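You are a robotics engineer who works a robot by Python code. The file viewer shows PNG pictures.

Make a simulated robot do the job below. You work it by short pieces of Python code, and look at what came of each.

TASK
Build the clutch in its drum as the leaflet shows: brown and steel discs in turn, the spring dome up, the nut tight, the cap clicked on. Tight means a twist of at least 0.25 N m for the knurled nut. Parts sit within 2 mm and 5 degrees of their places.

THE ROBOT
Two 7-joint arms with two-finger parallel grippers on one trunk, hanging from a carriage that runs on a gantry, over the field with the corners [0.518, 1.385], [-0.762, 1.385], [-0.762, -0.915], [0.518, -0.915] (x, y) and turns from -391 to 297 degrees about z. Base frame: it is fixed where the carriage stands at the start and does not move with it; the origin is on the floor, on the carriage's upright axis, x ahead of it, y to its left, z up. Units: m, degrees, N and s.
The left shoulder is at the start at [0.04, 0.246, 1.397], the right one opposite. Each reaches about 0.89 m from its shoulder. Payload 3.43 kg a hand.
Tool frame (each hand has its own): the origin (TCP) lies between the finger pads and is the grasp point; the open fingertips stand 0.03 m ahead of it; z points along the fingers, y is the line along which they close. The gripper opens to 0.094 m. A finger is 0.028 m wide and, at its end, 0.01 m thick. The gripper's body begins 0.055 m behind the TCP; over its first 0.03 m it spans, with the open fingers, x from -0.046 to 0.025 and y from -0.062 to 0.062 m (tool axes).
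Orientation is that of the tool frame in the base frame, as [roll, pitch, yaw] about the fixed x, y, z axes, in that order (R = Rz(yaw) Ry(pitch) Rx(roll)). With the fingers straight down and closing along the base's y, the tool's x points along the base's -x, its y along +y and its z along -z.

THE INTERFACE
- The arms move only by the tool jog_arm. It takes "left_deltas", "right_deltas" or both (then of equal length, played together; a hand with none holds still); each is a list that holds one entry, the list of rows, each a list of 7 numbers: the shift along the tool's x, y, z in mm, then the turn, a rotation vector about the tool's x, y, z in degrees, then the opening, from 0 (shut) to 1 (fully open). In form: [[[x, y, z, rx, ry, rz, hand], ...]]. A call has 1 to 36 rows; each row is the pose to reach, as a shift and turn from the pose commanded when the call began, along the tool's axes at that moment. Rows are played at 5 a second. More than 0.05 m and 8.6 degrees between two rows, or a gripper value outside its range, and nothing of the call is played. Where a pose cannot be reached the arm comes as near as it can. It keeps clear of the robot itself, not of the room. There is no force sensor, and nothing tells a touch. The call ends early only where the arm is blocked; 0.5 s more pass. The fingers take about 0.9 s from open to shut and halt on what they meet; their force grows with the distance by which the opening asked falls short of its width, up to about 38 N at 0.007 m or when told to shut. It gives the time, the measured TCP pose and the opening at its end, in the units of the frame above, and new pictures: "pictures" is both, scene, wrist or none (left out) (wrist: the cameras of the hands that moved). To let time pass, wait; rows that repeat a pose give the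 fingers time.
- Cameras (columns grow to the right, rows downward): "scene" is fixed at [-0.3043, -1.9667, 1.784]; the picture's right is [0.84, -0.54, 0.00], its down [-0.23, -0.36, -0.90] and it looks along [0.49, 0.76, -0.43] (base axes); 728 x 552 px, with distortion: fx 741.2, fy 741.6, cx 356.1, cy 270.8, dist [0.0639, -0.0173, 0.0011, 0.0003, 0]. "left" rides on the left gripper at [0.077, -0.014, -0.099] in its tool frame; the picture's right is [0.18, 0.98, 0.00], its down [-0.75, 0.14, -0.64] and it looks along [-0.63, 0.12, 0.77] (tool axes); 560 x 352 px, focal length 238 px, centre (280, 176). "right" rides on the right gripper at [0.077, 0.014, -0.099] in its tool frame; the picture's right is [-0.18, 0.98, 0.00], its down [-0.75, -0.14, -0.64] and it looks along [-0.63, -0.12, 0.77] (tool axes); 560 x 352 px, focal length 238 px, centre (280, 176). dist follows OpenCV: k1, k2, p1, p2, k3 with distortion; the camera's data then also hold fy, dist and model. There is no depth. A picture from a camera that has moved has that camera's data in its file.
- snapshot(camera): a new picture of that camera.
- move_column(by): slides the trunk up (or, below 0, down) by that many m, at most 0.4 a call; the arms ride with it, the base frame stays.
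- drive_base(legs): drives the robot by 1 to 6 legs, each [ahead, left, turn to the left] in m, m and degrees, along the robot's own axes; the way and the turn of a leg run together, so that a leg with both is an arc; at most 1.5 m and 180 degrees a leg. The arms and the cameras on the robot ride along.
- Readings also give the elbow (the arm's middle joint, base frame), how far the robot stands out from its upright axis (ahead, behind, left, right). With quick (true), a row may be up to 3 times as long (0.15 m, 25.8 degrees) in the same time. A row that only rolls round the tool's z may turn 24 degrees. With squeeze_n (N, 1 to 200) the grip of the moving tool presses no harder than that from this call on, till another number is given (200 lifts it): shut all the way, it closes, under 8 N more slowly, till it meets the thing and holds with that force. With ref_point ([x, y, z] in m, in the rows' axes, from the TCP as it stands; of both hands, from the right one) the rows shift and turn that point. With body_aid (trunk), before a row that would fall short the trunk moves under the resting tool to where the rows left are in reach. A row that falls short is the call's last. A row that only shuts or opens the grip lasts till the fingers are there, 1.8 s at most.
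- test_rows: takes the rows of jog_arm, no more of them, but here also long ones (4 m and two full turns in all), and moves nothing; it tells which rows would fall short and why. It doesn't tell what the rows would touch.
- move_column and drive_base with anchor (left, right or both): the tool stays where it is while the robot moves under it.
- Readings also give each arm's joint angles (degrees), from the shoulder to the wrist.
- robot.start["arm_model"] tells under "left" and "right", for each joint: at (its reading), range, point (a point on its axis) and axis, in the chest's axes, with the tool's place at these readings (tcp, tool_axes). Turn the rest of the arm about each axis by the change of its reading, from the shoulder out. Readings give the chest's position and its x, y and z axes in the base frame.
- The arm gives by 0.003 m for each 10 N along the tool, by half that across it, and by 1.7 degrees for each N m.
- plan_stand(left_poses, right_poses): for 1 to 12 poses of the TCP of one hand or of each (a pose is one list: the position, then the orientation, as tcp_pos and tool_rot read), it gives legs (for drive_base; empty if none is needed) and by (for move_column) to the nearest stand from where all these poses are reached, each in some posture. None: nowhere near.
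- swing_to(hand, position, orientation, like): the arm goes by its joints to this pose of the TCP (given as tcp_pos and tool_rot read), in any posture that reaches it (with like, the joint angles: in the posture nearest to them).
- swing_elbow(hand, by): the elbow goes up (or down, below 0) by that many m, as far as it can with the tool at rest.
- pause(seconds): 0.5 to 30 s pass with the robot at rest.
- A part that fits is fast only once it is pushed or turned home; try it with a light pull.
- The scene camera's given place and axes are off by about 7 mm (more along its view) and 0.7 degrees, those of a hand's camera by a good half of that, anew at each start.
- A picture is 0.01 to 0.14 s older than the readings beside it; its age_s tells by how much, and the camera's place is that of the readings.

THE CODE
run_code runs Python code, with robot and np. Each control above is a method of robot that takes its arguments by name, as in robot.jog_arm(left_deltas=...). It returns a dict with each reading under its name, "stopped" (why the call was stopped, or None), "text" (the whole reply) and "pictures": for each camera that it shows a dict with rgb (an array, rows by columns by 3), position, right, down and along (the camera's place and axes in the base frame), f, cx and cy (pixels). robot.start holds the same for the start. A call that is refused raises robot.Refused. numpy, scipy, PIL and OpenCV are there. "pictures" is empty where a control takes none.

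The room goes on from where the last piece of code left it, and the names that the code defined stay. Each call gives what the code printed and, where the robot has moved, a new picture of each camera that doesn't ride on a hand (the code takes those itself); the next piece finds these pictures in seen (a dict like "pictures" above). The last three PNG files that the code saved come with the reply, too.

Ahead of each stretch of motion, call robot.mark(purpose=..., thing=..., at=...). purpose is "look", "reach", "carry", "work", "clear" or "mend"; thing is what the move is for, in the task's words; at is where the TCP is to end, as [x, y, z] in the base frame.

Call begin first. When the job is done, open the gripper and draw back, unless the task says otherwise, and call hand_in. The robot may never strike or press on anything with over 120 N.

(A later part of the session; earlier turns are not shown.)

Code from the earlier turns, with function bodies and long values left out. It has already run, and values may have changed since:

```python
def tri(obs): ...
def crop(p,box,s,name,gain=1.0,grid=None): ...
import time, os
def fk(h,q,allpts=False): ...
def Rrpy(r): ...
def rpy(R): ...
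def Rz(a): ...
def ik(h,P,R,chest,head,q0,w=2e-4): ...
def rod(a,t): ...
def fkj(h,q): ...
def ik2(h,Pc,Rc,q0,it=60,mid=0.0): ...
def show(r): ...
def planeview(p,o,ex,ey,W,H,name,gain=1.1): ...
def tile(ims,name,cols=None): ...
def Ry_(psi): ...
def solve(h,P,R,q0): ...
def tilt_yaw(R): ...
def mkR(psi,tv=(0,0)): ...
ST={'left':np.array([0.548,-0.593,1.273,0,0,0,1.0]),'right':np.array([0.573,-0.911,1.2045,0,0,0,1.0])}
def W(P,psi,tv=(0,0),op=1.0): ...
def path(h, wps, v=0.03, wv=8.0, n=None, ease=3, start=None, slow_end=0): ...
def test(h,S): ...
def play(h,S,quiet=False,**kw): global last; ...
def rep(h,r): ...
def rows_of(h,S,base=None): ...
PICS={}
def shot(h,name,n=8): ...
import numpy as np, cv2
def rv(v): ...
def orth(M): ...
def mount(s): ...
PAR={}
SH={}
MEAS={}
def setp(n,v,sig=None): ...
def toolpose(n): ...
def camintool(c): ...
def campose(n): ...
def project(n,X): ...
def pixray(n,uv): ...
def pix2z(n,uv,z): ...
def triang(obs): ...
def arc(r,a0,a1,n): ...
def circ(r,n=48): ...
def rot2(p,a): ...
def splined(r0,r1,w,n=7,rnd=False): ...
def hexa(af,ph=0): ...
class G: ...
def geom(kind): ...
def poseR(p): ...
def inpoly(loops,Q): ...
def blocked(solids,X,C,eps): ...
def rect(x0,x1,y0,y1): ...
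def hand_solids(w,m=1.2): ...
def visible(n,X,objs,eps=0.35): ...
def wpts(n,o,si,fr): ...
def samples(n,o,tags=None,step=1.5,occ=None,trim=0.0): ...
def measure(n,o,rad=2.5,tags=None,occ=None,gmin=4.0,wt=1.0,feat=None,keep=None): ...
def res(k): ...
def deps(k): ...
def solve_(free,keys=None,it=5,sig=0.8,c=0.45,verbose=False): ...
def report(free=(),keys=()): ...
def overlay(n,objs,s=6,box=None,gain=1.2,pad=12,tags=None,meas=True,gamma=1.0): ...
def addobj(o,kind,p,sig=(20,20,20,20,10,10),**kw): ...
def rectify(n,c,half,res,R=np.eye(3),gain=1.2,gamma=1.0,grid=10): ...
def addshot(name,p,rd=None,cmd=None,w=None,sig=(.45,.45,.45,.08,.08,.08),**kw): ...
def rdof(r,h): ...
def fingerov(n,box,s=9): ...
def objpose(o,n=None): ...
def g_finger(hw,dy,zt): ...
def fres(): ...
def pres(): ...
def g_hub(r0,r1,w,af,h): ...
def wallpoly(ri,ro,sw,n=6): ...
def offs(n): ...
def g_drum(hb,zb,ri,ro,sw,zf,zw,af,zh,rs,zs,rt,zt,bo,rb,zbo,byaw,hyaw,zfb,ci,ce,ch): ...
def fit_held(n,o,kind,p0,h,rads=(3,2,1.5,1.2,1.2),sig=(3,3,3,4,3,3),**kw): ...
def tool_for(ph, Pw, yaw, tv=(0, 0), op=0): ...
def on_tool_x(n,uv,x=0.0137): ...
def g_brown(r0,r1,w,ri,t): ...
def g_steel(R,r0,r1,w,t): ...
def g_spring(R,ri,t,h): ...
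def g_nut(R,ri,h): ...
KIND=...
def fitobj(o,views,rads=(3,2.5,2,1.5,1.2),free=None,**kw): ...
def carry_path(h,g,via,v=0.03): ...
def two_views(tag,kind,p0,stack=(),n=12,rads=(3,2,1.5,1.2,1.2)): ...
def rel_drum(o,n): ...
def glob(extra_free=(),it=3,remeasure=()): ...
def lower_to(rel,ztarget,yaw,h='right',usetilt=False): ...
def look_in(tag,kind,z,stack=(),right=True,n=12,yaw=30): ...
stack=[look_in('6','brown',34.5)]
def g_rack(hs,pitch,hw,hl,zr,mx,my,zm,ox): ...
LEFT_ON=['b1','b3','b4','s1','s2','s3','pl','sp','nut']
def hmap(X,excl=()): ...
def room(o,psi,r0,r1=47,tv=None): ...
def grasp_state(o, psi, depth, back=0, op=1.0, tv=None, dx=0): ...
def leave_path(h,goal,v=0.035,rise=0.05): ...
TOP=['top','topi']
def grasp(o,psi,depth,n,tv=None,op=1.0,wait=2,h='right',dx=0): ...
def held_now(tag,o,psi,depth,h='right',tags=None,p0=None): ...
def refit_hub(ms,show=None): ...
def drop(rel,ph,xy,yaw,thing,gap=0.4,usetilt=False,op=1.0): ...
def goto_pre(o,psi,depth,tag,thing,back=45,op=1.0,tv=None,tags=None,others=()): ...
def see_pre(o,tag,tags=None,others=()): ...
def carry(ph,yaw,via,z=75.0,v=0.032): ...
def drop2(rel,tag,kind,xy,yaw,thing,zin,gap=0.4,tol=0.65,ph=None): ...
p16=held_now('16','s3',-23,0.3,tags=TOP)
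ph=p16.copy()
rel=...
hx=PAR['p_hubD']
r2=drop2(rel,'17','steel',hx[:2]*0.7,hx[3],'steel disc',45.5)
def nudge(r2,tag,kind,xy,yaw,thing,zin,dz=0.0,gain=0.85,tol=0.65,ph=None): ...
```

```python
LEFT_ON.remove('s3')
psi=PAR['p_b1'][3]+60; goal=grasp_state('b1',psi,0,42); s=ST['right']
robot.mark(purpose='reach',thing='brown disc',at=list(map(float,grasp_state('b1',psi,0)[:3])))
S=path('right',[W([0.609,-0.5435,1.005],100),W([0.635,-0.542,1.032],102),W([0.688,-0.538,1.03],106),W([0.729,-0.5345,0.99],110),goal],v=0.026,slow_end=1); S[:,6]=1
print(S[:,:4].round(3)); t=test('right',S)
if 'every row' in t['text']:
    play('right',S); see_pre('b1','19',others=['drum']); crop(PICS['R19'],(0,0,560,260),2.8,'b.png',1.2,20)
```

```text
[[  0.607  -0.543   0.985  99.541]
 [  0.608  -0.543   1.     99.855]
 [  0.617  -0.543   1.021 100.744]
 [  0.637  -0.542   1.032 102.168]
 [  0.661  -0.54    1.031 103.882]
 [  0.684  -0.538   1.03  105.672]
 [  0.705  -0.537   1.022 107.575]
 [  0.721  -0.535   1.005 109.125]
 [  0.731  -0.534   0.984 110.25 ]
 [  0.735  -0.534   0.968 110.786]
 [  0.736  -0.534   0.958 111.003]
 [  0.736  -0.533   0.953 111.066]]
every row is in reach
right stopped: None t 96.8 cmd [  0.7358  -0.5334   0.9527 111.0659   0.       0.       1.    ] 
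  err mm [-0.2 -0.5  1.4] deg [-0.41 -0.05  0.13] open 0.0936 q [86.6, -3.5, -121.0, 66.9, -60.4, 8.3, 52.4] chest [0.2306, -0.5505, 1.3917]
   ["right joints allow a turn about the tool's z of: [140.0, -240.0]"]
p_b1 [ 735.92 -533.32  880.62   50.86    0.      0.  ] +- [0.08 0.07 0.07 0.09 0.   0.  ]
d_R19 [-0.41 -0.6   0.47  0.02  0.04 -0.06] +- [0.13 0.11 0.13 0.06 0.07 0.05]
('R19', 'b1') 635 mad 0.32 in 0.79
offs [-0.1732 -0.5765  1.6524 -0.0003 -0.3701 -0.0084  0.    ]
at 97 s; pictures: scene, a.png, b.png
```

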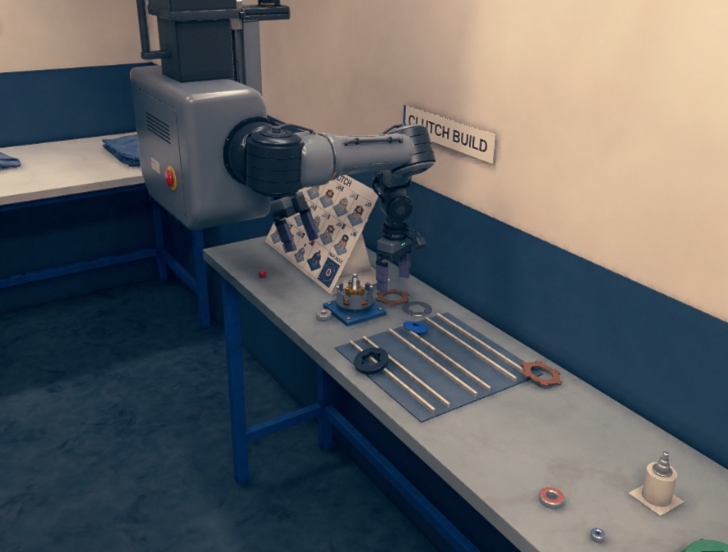

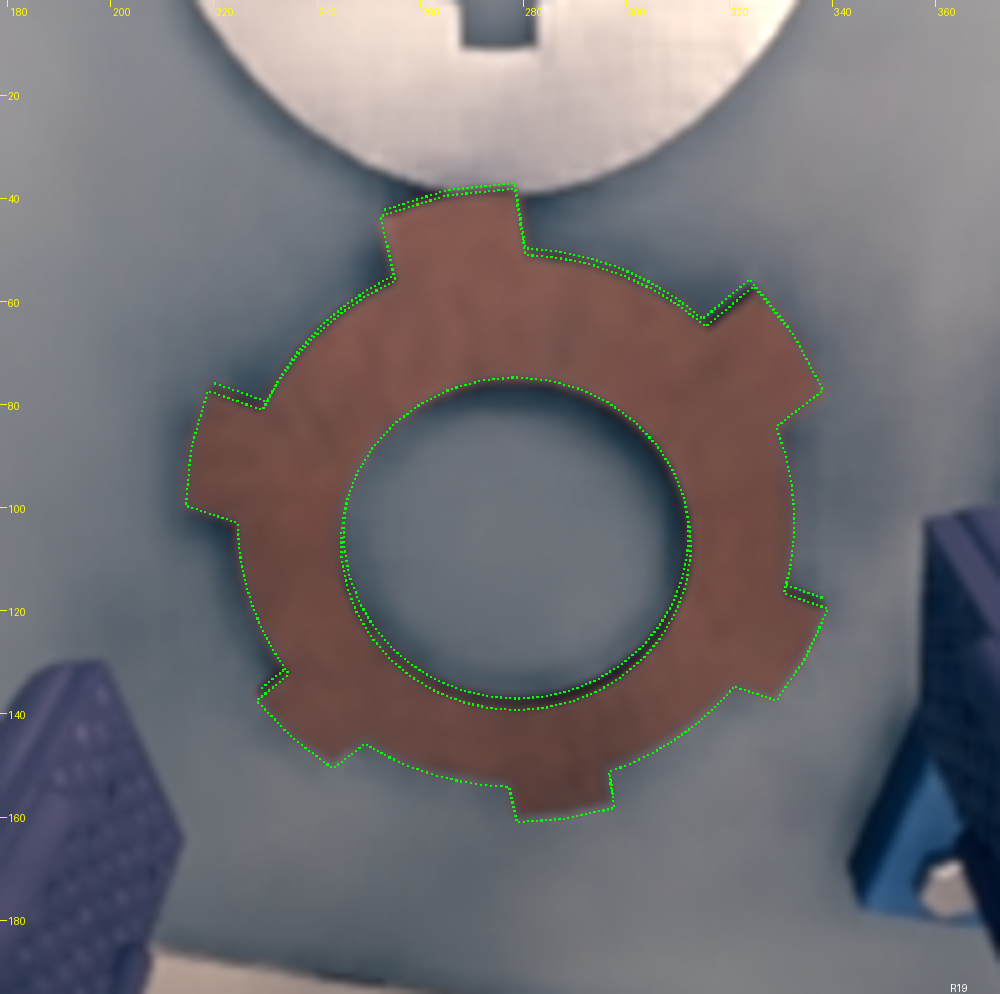

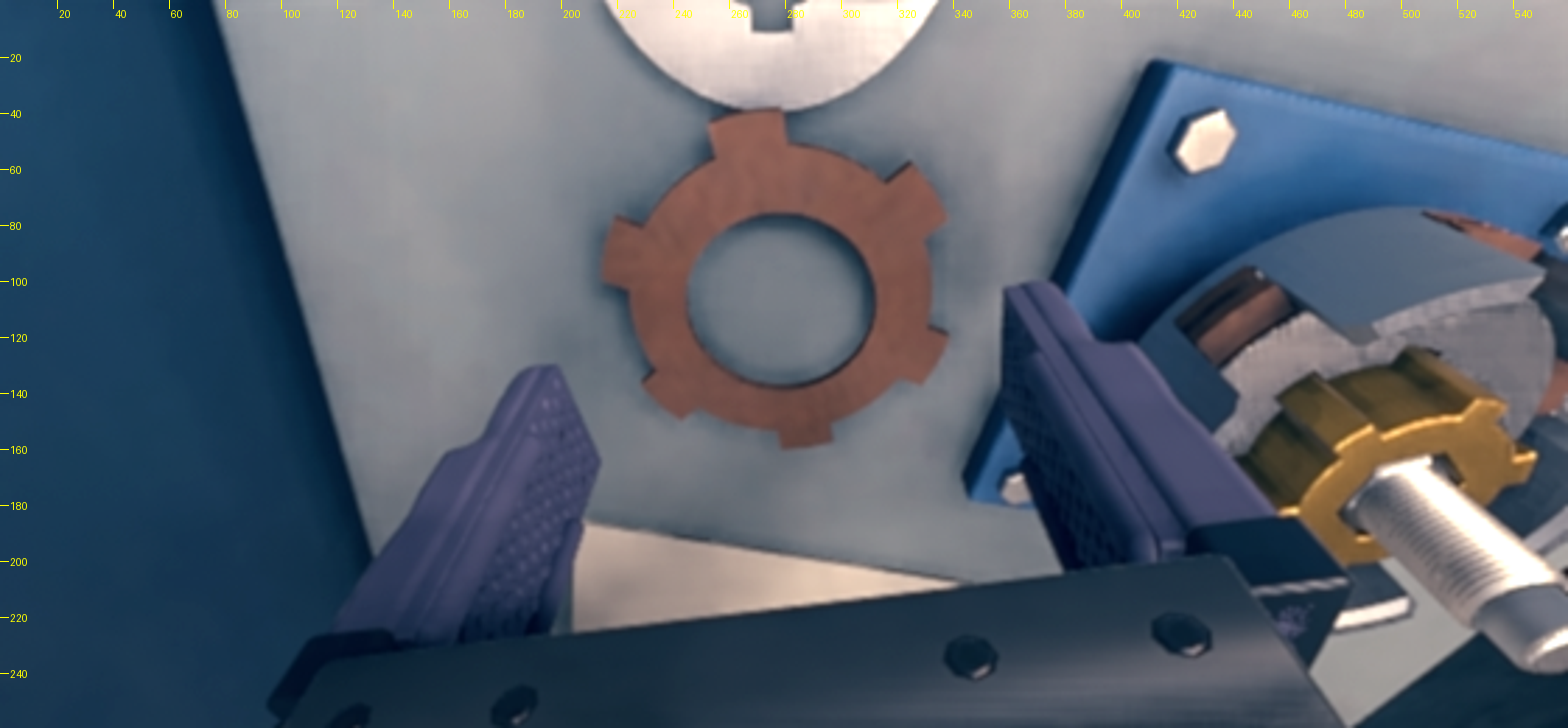

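```python
def solo(o,n,tags=None,sig=(3,3,3,3,1e-5,1e-5)):
    x=o+'x'; KIND[x]=KIND[o]; addobj(x,KIND[o],PAR['p_'+o].copy(),sig)
    for rad in (2,1.5,1.2,1.2): measure(n,x,rad,tags=tags,occ=[]); solve_(['p_'+x],keys=[(n,x)],it=3)
    report(['p_'+x],[(n,x)]); MEAS.pop((n,x)); return x
x=solo('b1','R19'); solo('b1','R19',sig=(3,3,3,3,3,3)); x=solo('b1','R19')
```

```text
p_b1x [ 735.86 -533.    879.98   50.68    0.      0.  ] +- [0.05 0.07 0.18 0.1  0.   0.  ]
('R19', 'b1x') 636 mad 0.32 in 0.83
p_b1x [ 736.   -533.55  881.36   50.56   -2.03   -0.65] +- [0.05 0.1  0.23 0.09 0.25 0.25]
('R19', 'b1x') 636 mad 0.15 in 0.93
p_b1x [ 735.86 -533.    879.98   50.68    0.      0.  ] +- [0.05 0.07 0.18 0.1  0.   0.  ]
('R19', 'b1x') 636 mad 0.32 in 0.83
at 97 s; pictures: none, as the robot has not moved
```

```python
x=solo('b1','R19',sig=(3,3,3,3,3,3))
grasp(x,PAR['p_'+x][3]+60,0.4,'R19',dx=-0.3)
p20=held_now('20',x,PAR['p_'+x][3],0.4)
```

```text
p_b1x [ 736.   -533.55  881.36   50.56   -2.03   -0.65] +- [0.05 0.1  0.23 0.09 0.25 0.25]
('R19', 'b1x') 636 mad 0.15 in 0.93
right stopped: None t 99.7 cmd [  0.7359  -0.5322   0.9093 110.56    -1.8433  -0.6458   0.    ] 
  err mm [ 1.  -0.1  0.6] deg [-0.03 -0.06  0.04] open 0.0798 q [81.5, -7.7, -125.0, 58.7, -57.9, 8.0, 51.0] chest [0.2311, -0.5506, 1.3948]
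   ["right joints allow a turn about the tool's z of: [250.0, -240.0]"]
p_h20 [  0.53  -0.07 -29.91   0.1   -0.16   0.09] +- [0.08 0.04 0.16 0.08 0.18 0.18]
('R20', 'h20') 645 mad 0.14 in 0.94
at 100 s; pictures: scene, a.png
```

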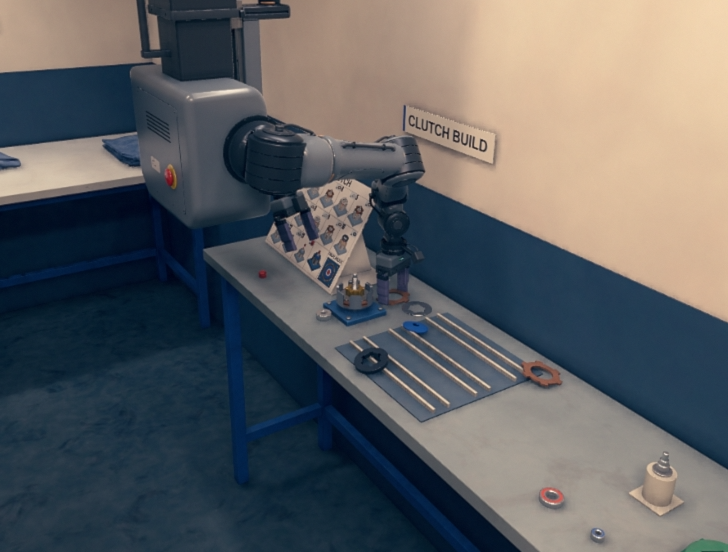

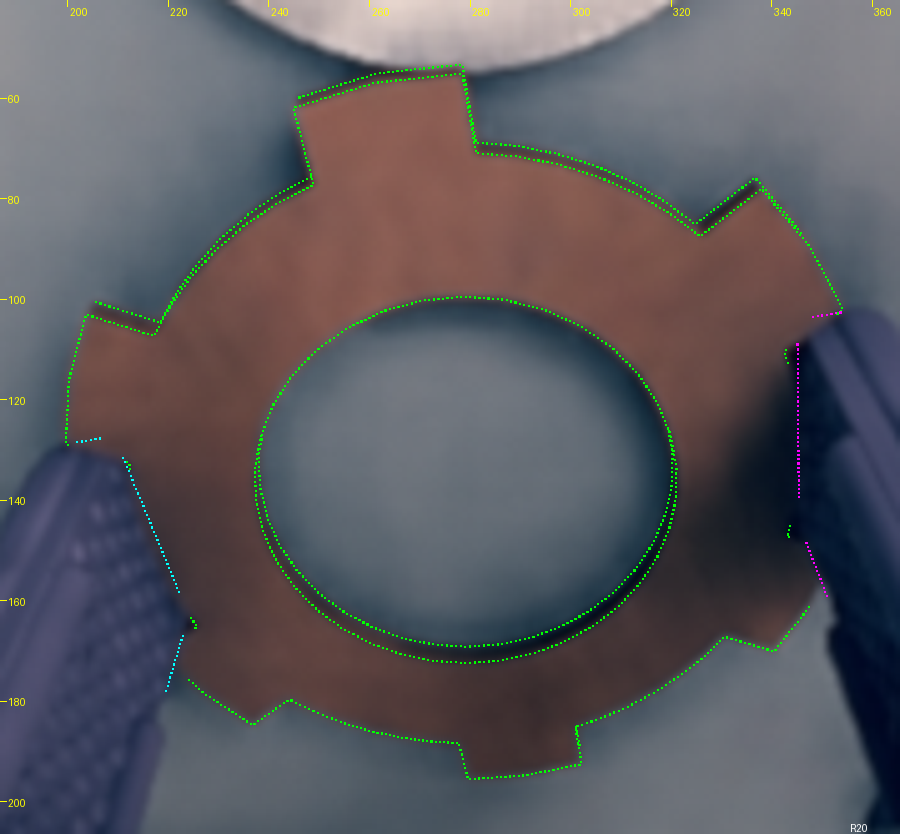

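```python
LEFT_ON.remove('b1')
robot.mark(purpose='carry',thing='brown disc',at=[0.608,-0.5443,0.978])
OFD=np.array([0.0001,-0.0005,0.0005,0.0,0.1,-0.15,0])
if carry(p20,90,[([0.734,-0.533,0.965],0.05),([0.712,-0.536,1.018],0.3)],v=0.026):
    rel=two_views('21','brown',p20,stack)
    r2=drop2(rel,'21','brown',[0,0],30,'brown disc',48.7,gap=1.2,tol=0.8)
```

```text
16 [ 0.6077 -0.5442  0.985  89.9014 -0.1     0.15    0.    ]
every row is in reach
right stopped: None t 103.3 cmd [ 0.6077 -0.5442  0.985  89.9014 -0.1     0.15    0.    ] 
  err mm [-1.  -0.4  0.1] deg [-0.1   0.05  0.1 ] open 0.0798 q [88.1, 6.0, -113.4, 100.0, -67.2, -5.6, 93.0] chest [0.2314, -0.5507, 1.391]
   ["right joints allow a turn about the tool's z of: [80.0, -280.0]"]
d_R21 [ 0.02  0.01  0.33 -0.01 -0.01  0.02] +- [0.06 0.06 0.12 0.05 0.05 0.05]
d_L21w [ 0.23  0.39 -0.36  0.05 -0.    0.01] +- [0.24 0.27 0.26 0.06 0.06 0.06]
p_h21 [  0.48  -0.02 -29.88  -0.    -0.21   0.01] +- [0.06 0.04 0.11 0.08 0.16 0.14]
('R21', 'h21') 561 mad 0.18 in 0.90
('R21', 'drum') 644 mad 0.21 in 0.77
('R21', 'hubD') 152 mad 0.50 in 0.63
('L21w', 'h21') 197 mad 0.16 in 0.91
('L21w', 'drum') 528 mad 0.15 in 0.91
('L21w', 'hubD') 27 mad 0.21 in 0.93
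rel drum [-1.13  0.26 75.59 90.07 -0.18  0.  ]
right stopped: None t 104.4 cmd [ 0.6088 -0.5445  0.9773 89.8266 -0.1     0.15    0.    ] 
  err mm [-1.  -1.1  0.5] deg [-0.2  -0.05  0.07] open 0.0797 q [87.3, 5.8, -113.9, 99.0, -66.7, -6.2, 92.4] chest [0.2314, -0.5509, 1.3911]
   ["right joints allow a turn about the tool's z of: [80.0, -280.0]"]
d_R21b [-0.34 -0.8   0.32 -0.    0.02  0.05] +- [0.05 0.05 0.1  0.05 0.05 0.05]
d_L21bw [ 0.23  0.32 -0.48  0.05  0.    0.02] +- [0.24 0.27 0.26 0.06 0.06 0.06]
p_h21b [  0.46  -0.01 -29.79   0.09  -0.08   0.02] +- [0.06 0.04 0.11 0.08 0.16 0.14]
('R21b', 'h21b') 565 mad 0.18 in 0.86
('R21b', 'drum') 726 mad 0.21 in 0.79
('R21b', 'hubD') 189 mad 0.32 in 0.81
('L21bw', 'h21b') 191 mad 0.16 in 0.88
('L21bw', 'drum') 498 mad 0.16 in 0.92
('L21bw', 'hubD') 61 mad 0.20 in 0.89
rel drum [ 0.31 -0.45 67.89 90.04 -0.25  0.02]
right stopped: None t 105.3 cmd [ 0.6088 -0.5445  0.9773 89.8266 -0.1     0.15    1.    ] 
  err mm [-1.  -0.5  1.2] deg [-0.1  -0.05  0.07] open 0.0936 q [87.3, 5.9, -113.9, 99.0, -66.6, -6.2, 92.3] chest [0.2318, -0.5507, 1.391]
   ["right joints allow a turn about the tool's z of: [80.0, -280.0]"]
p_in21c [ 0.54  0.02 48.84 29.98 -0.01  0.04] +- [0.07 0.09 0.17 0.16 0.25 0.27]
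('L21cw', 'in21c') 73 mad 0.20 in 0.88
('R21c', 'in21c') 317 mad 0.31 in 0.79
at 105 s; pictures: scene, a.png
```

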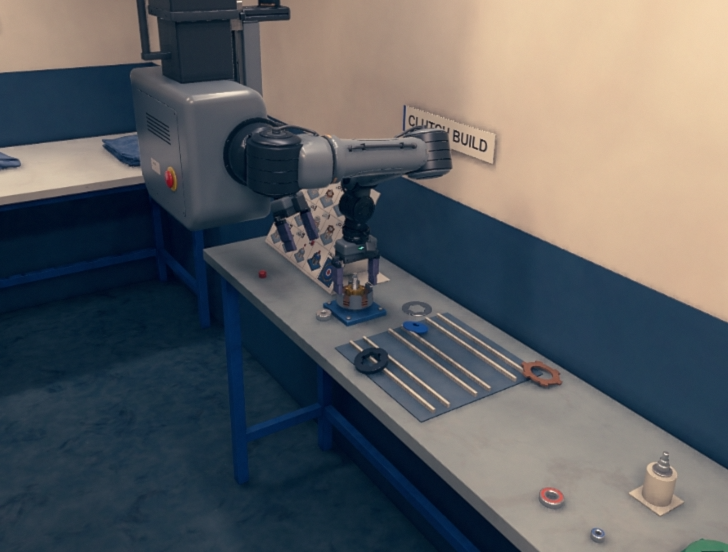

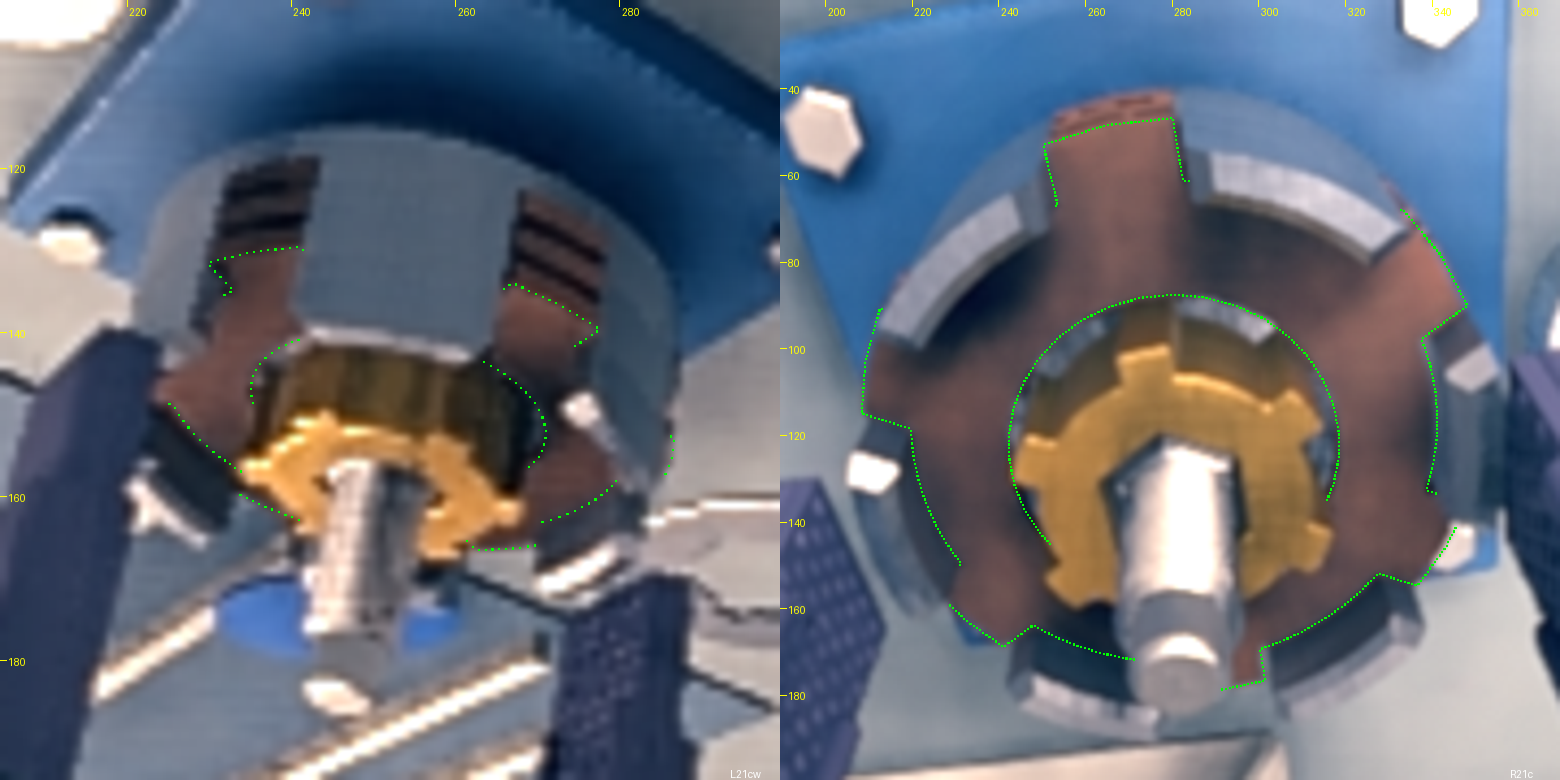

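```python
goal=grasp_state('s1',98,0,40)
robot.mark(purpose='reach',thing='steel disc',at=list(map(float,grasp_state('s1',98,0)[:3])))
S=path('right',[W([0.610,-0.546,1.003],90),W([0.637,-0.561,1.03],91),W([0.695,-0.59,1.022],94),W([0.743,-0.612,0.985],97),goal],v=0.028,slow_end=1); S[:,6]=1
t=test('right',S)
if 'every row' in t['text']:
    play('right',S); see_pre('s1','22',tags=TOP,others=['drum','rack'])
    solo('s1','R22',TOP,sig=(3,3,3,3,3,3)); x=solo('s1','R22',TOP)
```

```text
every row is in reach
right stopped: None t 108.1 cmd [ 0.7528 -0.6165  0.9506 98.      0.      0.      1.    ] 
  err mm [-1.7  1.1 -1.8] deg [-0.11  0.09 -0.2 ] open 0.0936 q [86.8, 8.3, -120.1, 73.0, -59.8, 5.6, 59.0] chest [0.2315, -0.5503, 1.3913]
   ["right joints allow a turn about the tool's z of: [130.0, -250.0]"]
p_s1 [ 753.88 -617.1   880.48   41.34    0.      0.  ] +- [0.18 0.13 0.09 0.27 0.   0.  ]
d_R22 [-0.2   0.29  1.01  0.01 -0.07  0.05] +- [0.21 0.14 0.18 0.07 0.06 0.05]
('R22', 's1') 377 mad 0.34 in 0.84
offs [-0.8674  1.1464  0.254  -0.1114 -0.0416  0.0071  0.    ]
p_s1x [ 753.83 -616.5   879.     41.24    0.96   -0.27] +- [0.05 0.12 0.28 0.29 0.39 0.39]
('R22', 's1x') 377 mad 0.25 in 0.86
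p_s1x [ 753.84 -616.69  879.55   41.32    0.      0.  ] +- [0.05 0.09 0.2  0.28 0.   0.  ]
('R22', 's1x') 376 mad 0.26 in 0.83
at 108 s; pictures: scene, a.png
```

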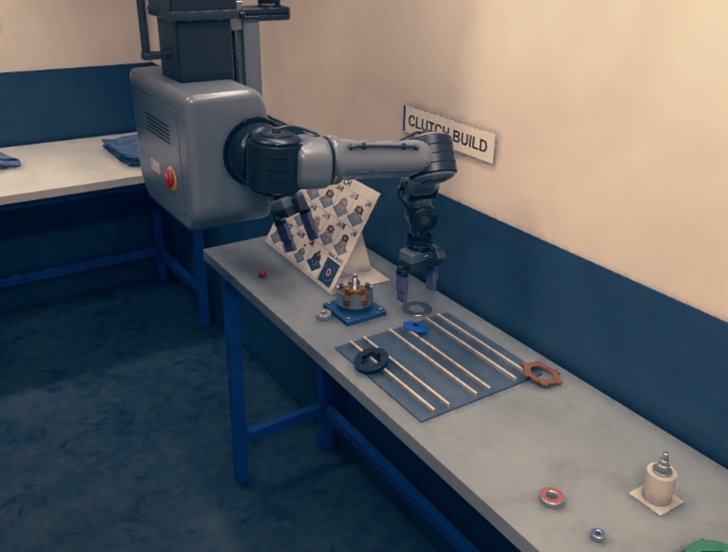

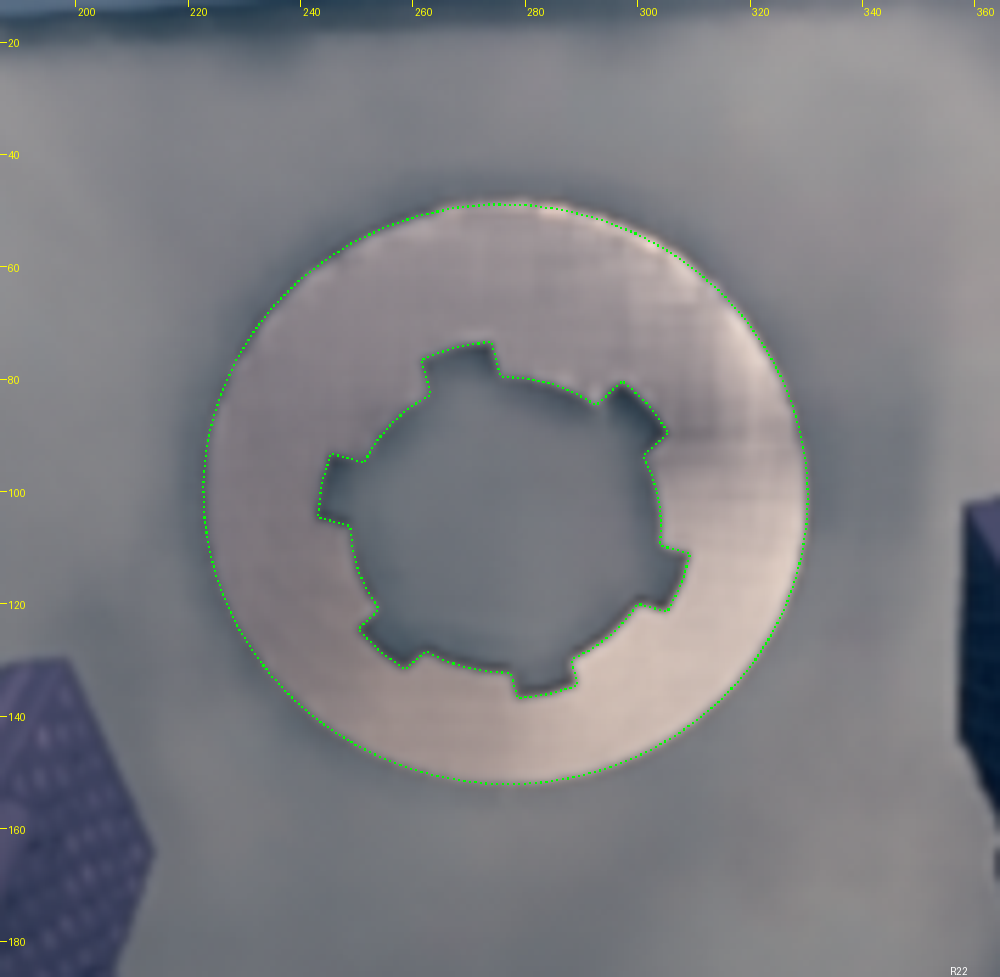

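```python
grasp(x,98,0.4,'R22',dx=-0.2)
p23=held_now('23',x,98,0.4,tags=TOP)
```

```text
right stopped: None t 111.1 cmd [ 0.7547 -0.618   0.9089 98.1114  0.0208 -0.0035  0.    ] 
  err mm [0.9 1.2 2.7] deg [0.12 0.43 0.19] open 0.0778 q [82.3, 6.2, -121.8, 66.4, -56.9, 5.6, 55.5] chest [0.2316, -0.5504, 1.3913]
   ["right joints allow a turn about the tool's z of: [140.0, -240.0]"]
p_h23 [  1.33   0.11 -31.63 -57.    -0.85  -0.25] +- [0.12 0.05 0.22 0.24 0.25 0.26]
('R23', 'h23') 395 mad 0.23 in 0.92
at 111 s; pictures: scene, a.png
```

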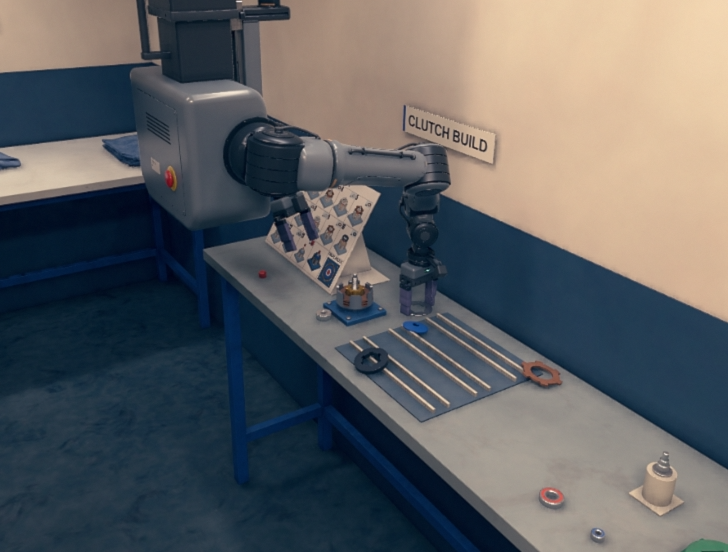

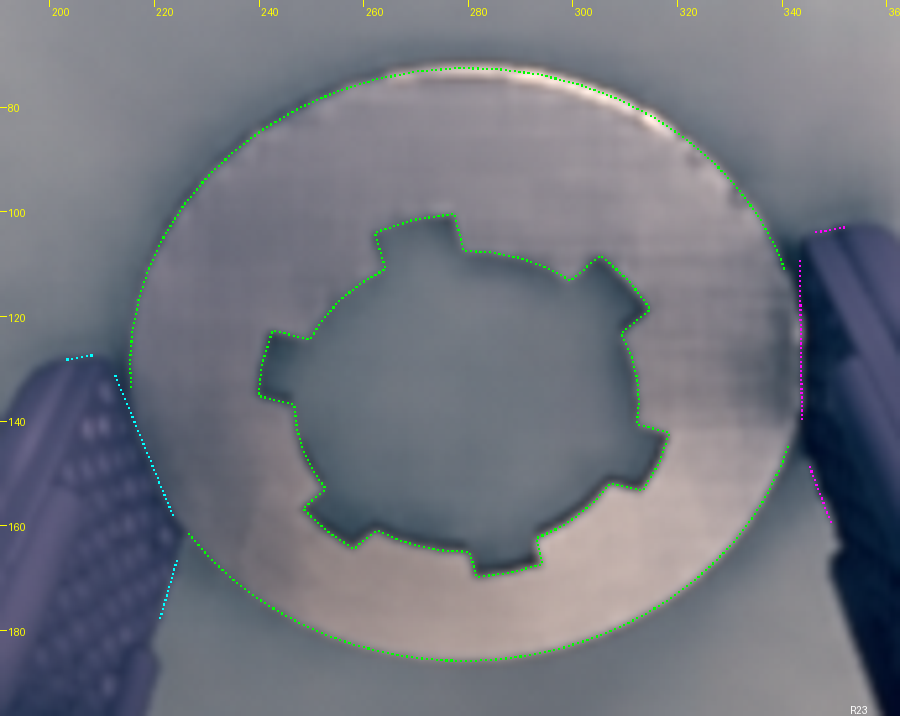

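```python
print((np.array(SH['R23']['Ps'])*1e3).round(1))
robot.mark(purpose='carry',thing='steel disc',at=[0.608,-0.5443,0.978])
g=ST['right'].copy(); g[2]+=0.010
play('right',path('right',[g],n=3,ease=1.5))
p24=held_now('24',x,98,0.4,tags=TOP,p0=p23)
```

```text
[[ 756.9 -616.6  911.9]
 [ 755.6 -616.8  911.6]
 [ 754.7 -618.   908.9]]
right stopped: None t 112.2 cmd [ 0.7547 -0.618   0.9189 98.1114  0.0208 -0.0035  0.    ] 
  err mm [ 0.4 -0.9  0.9] deg [0.15 0.23 0.19] open 0.0778 q [83.3, 7.1, -121.1, 68.1, -57.6, 5.2, 56.0] chest [0.2315, -0.5503, 1.3913]
   ["right joints allow a turn about the tool's z of: [140.0, -240.0]"]
p_h24 [  1.22   0.   -31.37 -57.05  -0.79  -0.  ] +- [0.12 0.05 0.23 0.22 0.24 0.26]
('R24', 'h24') 393 mad 0.22 in 0.92
at 112 s; pictures: scene, a.png
```

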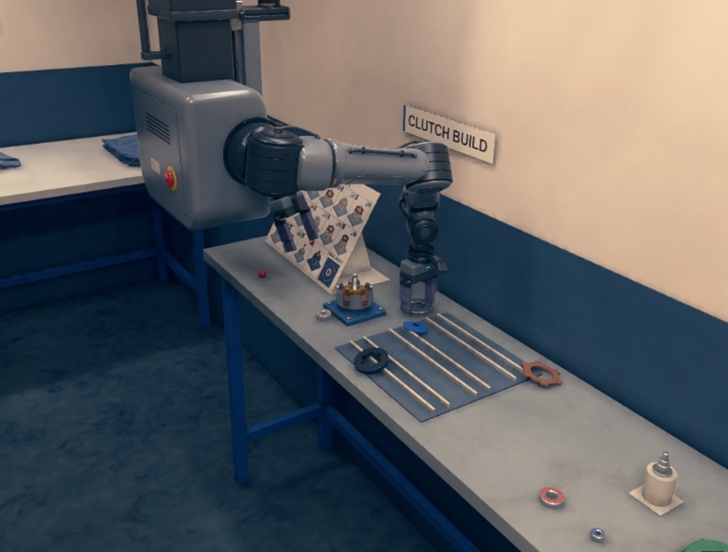

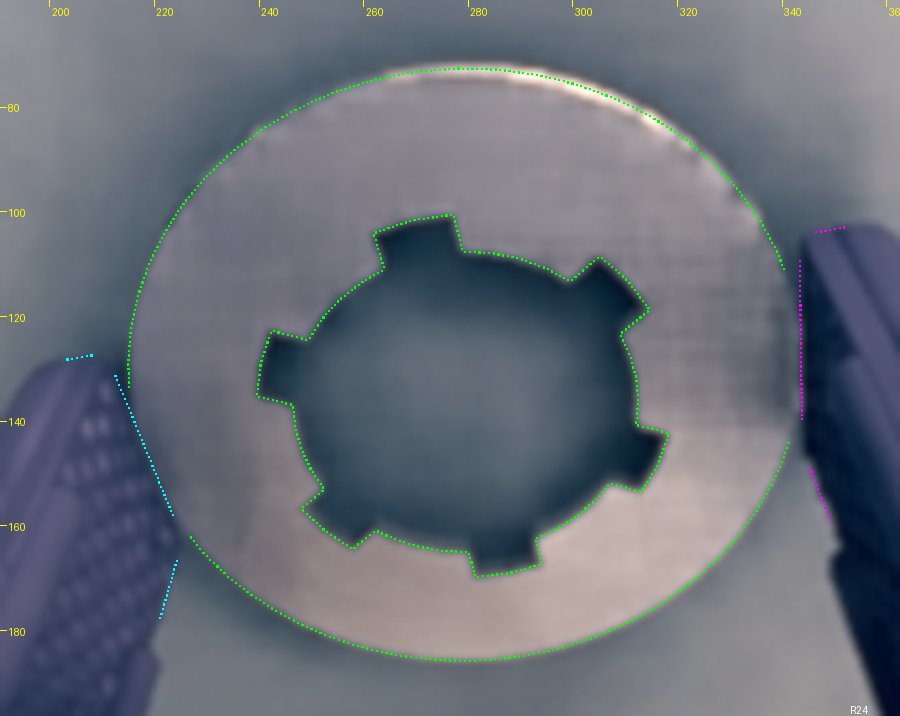

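```python
LEFT_ON.remove('s1')
ph=p24.copy(); ph[3]+=60; ph[4:6]=0
if carry(ph,90.3,[([0.748,-0.615,0.975],0.05),([0.715,-0.597,1.022],0.3)],v=0.026):
    rel=two_views('25','steel',ph,stack)
    refit_hub(['R21c','L21cw']); hx=PAR['p_hubD']
    tile([overlay('R25',['h25','hubD'],800,pad=22,gain=1.3),overlay('L25w',['h25','hubD'],800,pad=15,gain=1.3)],'a.png')
```

```text
17 [ 0.6077 -0.5449  0.9865 87.3498 -0.1     0.15    0.    ]
every row is in reach
right stopped: None t 115.8 cmd [ 0.6077 -0.5449  0.9865 87.3498 -0.1     0.15    0.    ] 
  err mm [ 1.  -0.5 -0.5] deg [-0.1  -0.24  0.15] open 0.0778 q [87.8, 6.4, -112.9, 100.1, -67.7, -6.1, 95.4] chest [0.2311, -0.5513, 1.3898]
   ["right joints allow a turn about the tool's z of: [80.0, -280.0]"]
d_R25 [-0.41 -0.36 -0.33  0.01  0.06  0.01] +- [0.06 0.06 0.12 0.05 0.05 0.05]
d_L25w [ 0.21  0.36 -0.37  0.06  0.    0.01] +- [0.24 0.27 0.26 0.06 0.06 0.06]
p_h25 [  1.03  -0.02 -30.94   3.14  -0.11   0.44] +- [0.07 0.04 0.13 0.2  0.2  0.18]
('R25', 'h25') 535 mad 0.31 in 0.73
('R25', 'drum') 703 mad 0.21 in 0.80
('R25', 'hubD') 113 mad 0.49 in 0.58
('L25w', 'h25') 178 mad 0.17 in 0.89
('L25w', 'drum') 534 mad 0.17 in 0.89
('L25w', 'hubD') 24 mad 0.25 in 0.88
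rel drum [ 0.16 -0.26 74.76 90.59 -0.63 -0.09]
p_hubD [ 0.25 -0.41 34.85 30.09  0.15 -0.11] +- [0.16 0.19 0.13 0.27 0.26 0.26]
('R21c', 'hubD') 189 mad 0.28 in 0.84
('L21cw', 'hubD') 79 mad 0.27 in 0.94
at 116 s; pictures: scene, a.png
```

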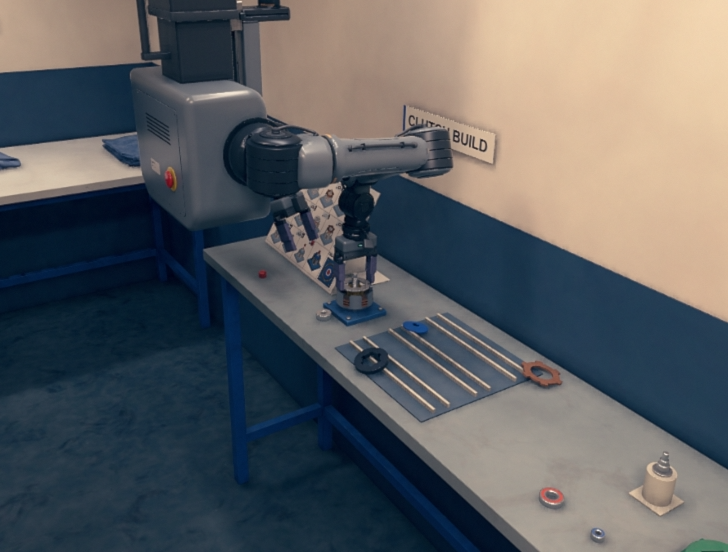

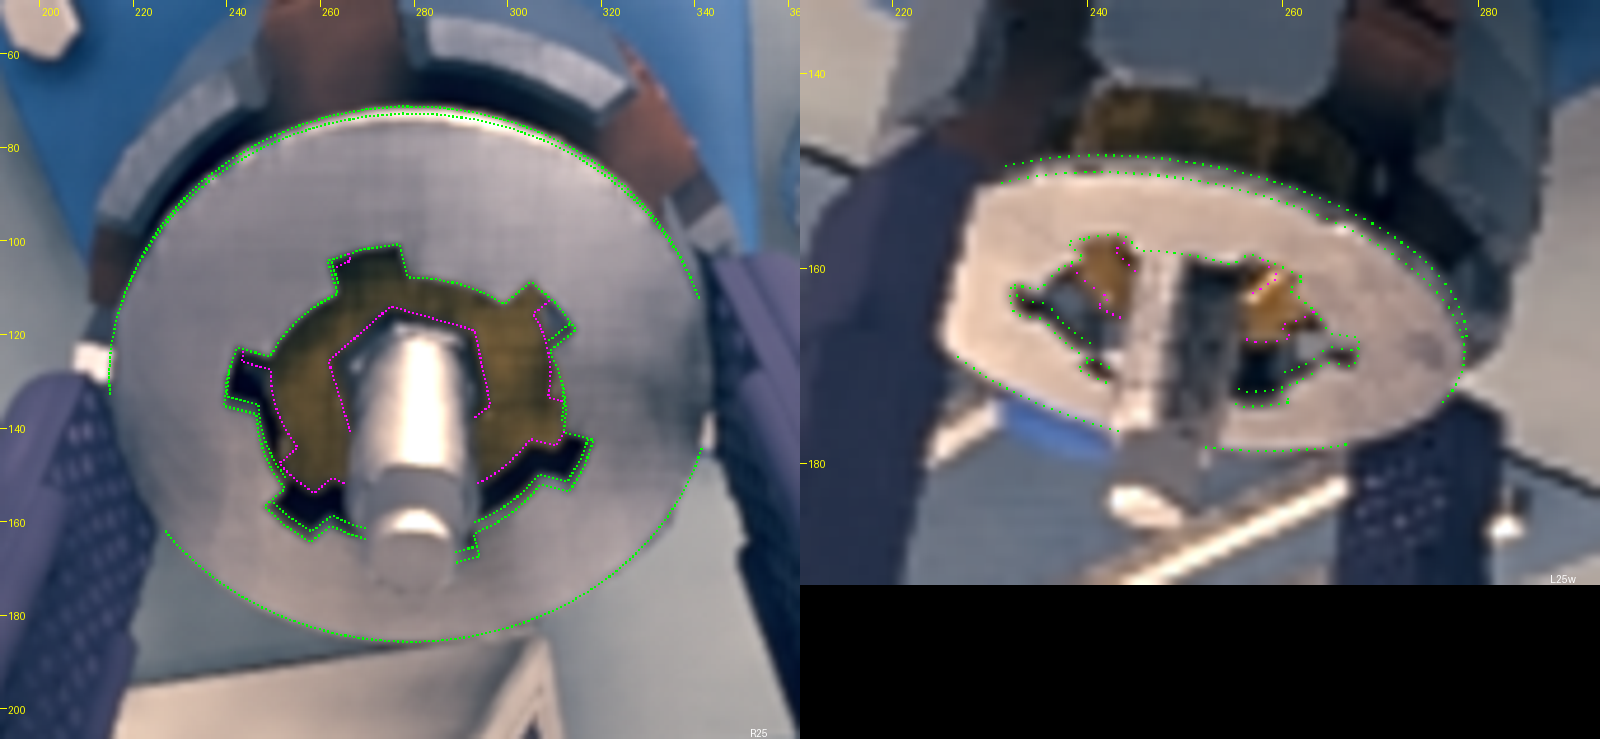

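```python
r2=drop2(rel,'25','steel',hx[:2]*0.7,hx[3],'steel disc',52.8,gap=2.5,tol=0.75)
```

```text
right stopped: None t 116.9 cmd [ 0.6077 -0.5449  0.9798 86.8511 -0.1     0.15    0.    ] 
  err mm [ 0.8 -1.2  0.3] deg [-0.1  -0.14  0.05] open 0.0778 q [87.1, 6.3, -113.3, 99.4, -67.3, -6.6, 95.4] chest [0.2311, -0.5513, 1.3898]
   ["right joints allow a turn about the tool's z of: [80.0, -280.0]"]
d_R25b [ 0.02 -0.15 -0.36 -0.01 -0.04  0.03] +- [0.05 0.06 0.1  0.05 0.05 0.05]
d_L25bw [ 0.25  0.31 -0.43  0.07 -0.    0.03] +- [0.25 0.27 0.26 0.06 0.06 0.06]
p_h25b [  0.97  -0.09 -30.94   3.1   -0.21   0.33] +- [0.07 0.04 0.13 0.21 0.2  0.17]
('R25b', 'h25b') 530 mad 0.30 in 0.73
('R25b', 'drum') 766 mad 0.23 in 0.77
('R25b', 'hubD') 127 mad 0.36 in 0.76
('L25bw', 'h25b') 175 mad 0.20 in 0.79
('L25bw', 'drum') 509 mad 0.17 in 0.90
('L25bw', 'hubD') 43 mad 0.19 in 0.86
rel drum [ 0.28 -0.28 68.46 90.02 -0.51 -0.15]
right stopped: None t 117.9 cmd [ 0.6077 -0.5449  0.9798 86.8511 -0.1     0.15    1.    ] 
  err mm [ 0.7 -1.1  0.3] deg [-0.1  -0.14  0.05] open 0.0939 q [87.1, 6.3, -113.3, 99.4, -67.3, -6.6, 95.4] chest [0.2311, -0.5513, 1.3898]
   ["right joints allow a turn about the tool's z of: [80.0, -280.0]"]
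p_in25c [ 0.31 -0.16 52.63 29.99  0.11  0.39] +- [0.07 0.08 0.15 0.31 0.24 0.25]
('L25cw', 'in25c') 80 mad 0.15 in 0.99
('R25c', 'in25c') 279 mad 0.16 in 0.88
at 118 s; pictures: scene, a.png
```

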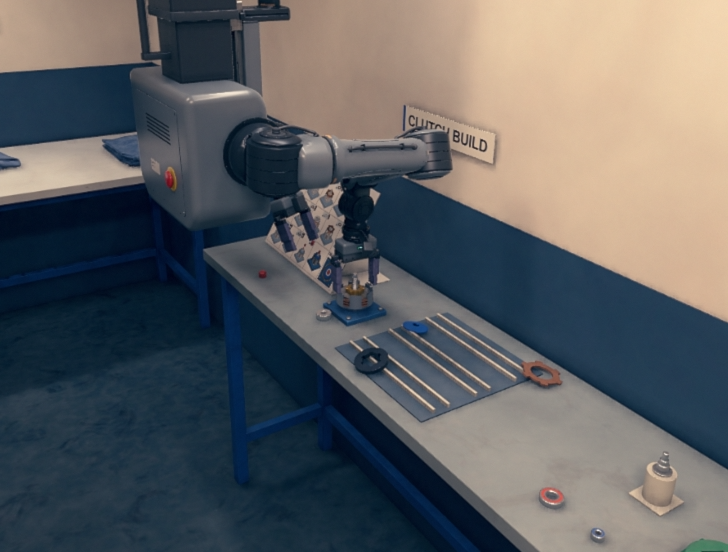

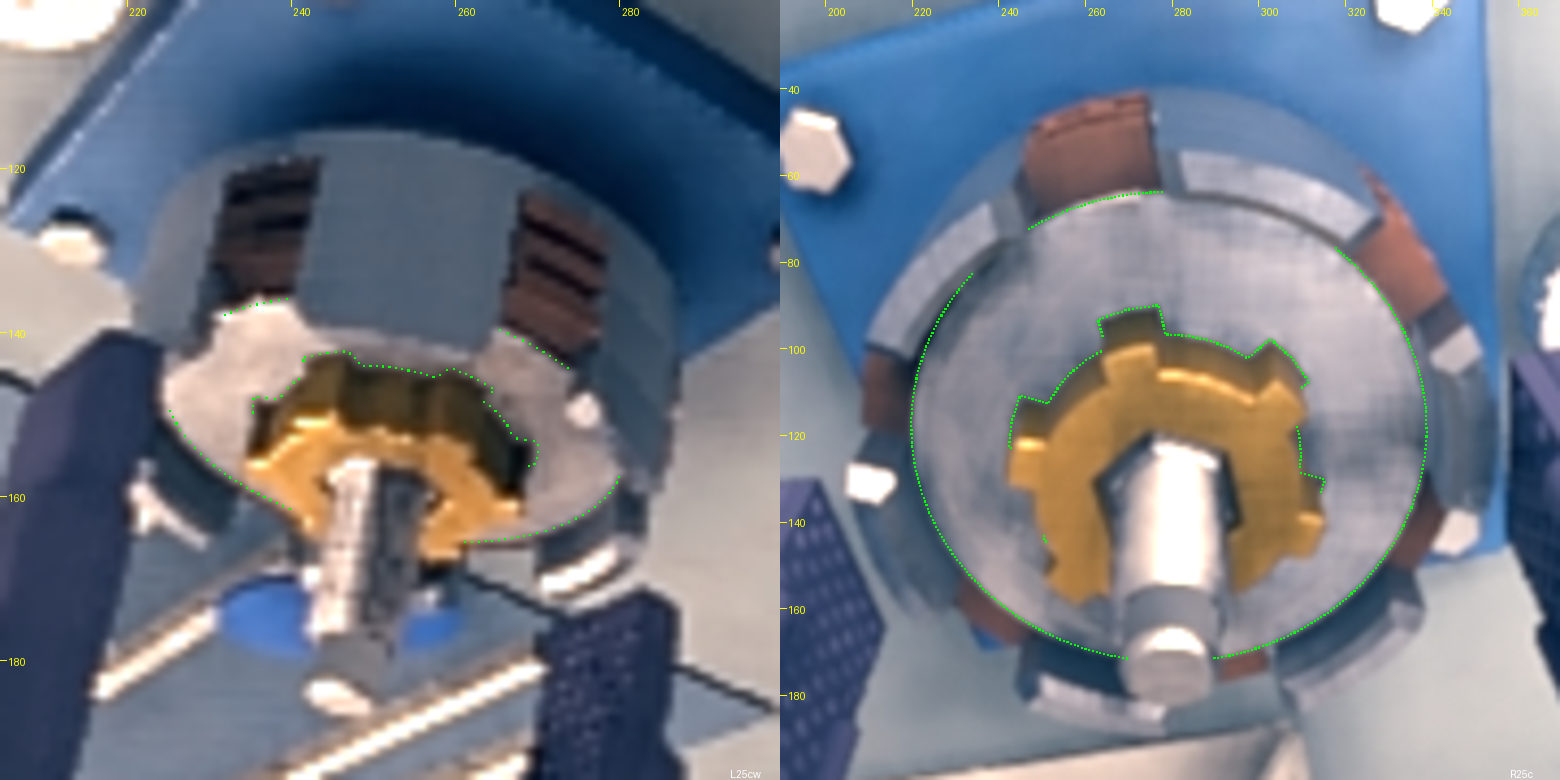

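```python
ims=[]
for n,box in (('L0',(0,180,560,352)),('R0',(0,180,560,352)),('L1',(0,100,560,240)),('R1',(0,120,560,240))):
    a=((SH[n]['img']/255*1.5).clip(0,1)**.7*255).astype(np.uint8); p={'rgb':a}; ims.append(crop(p,box,2.6,'t.png',1,20))
tile(ims,'a.png',1)
crop({'rgb':((SH['S0']['img']/255*1.3).clip(0,1)**.7*255).astype(np.uint8)},(180,60,728,480),2.7,'b.png',1,20)
os.remove('t.png')
```

```text
at 118 s; pictures: a.png, b.png
```

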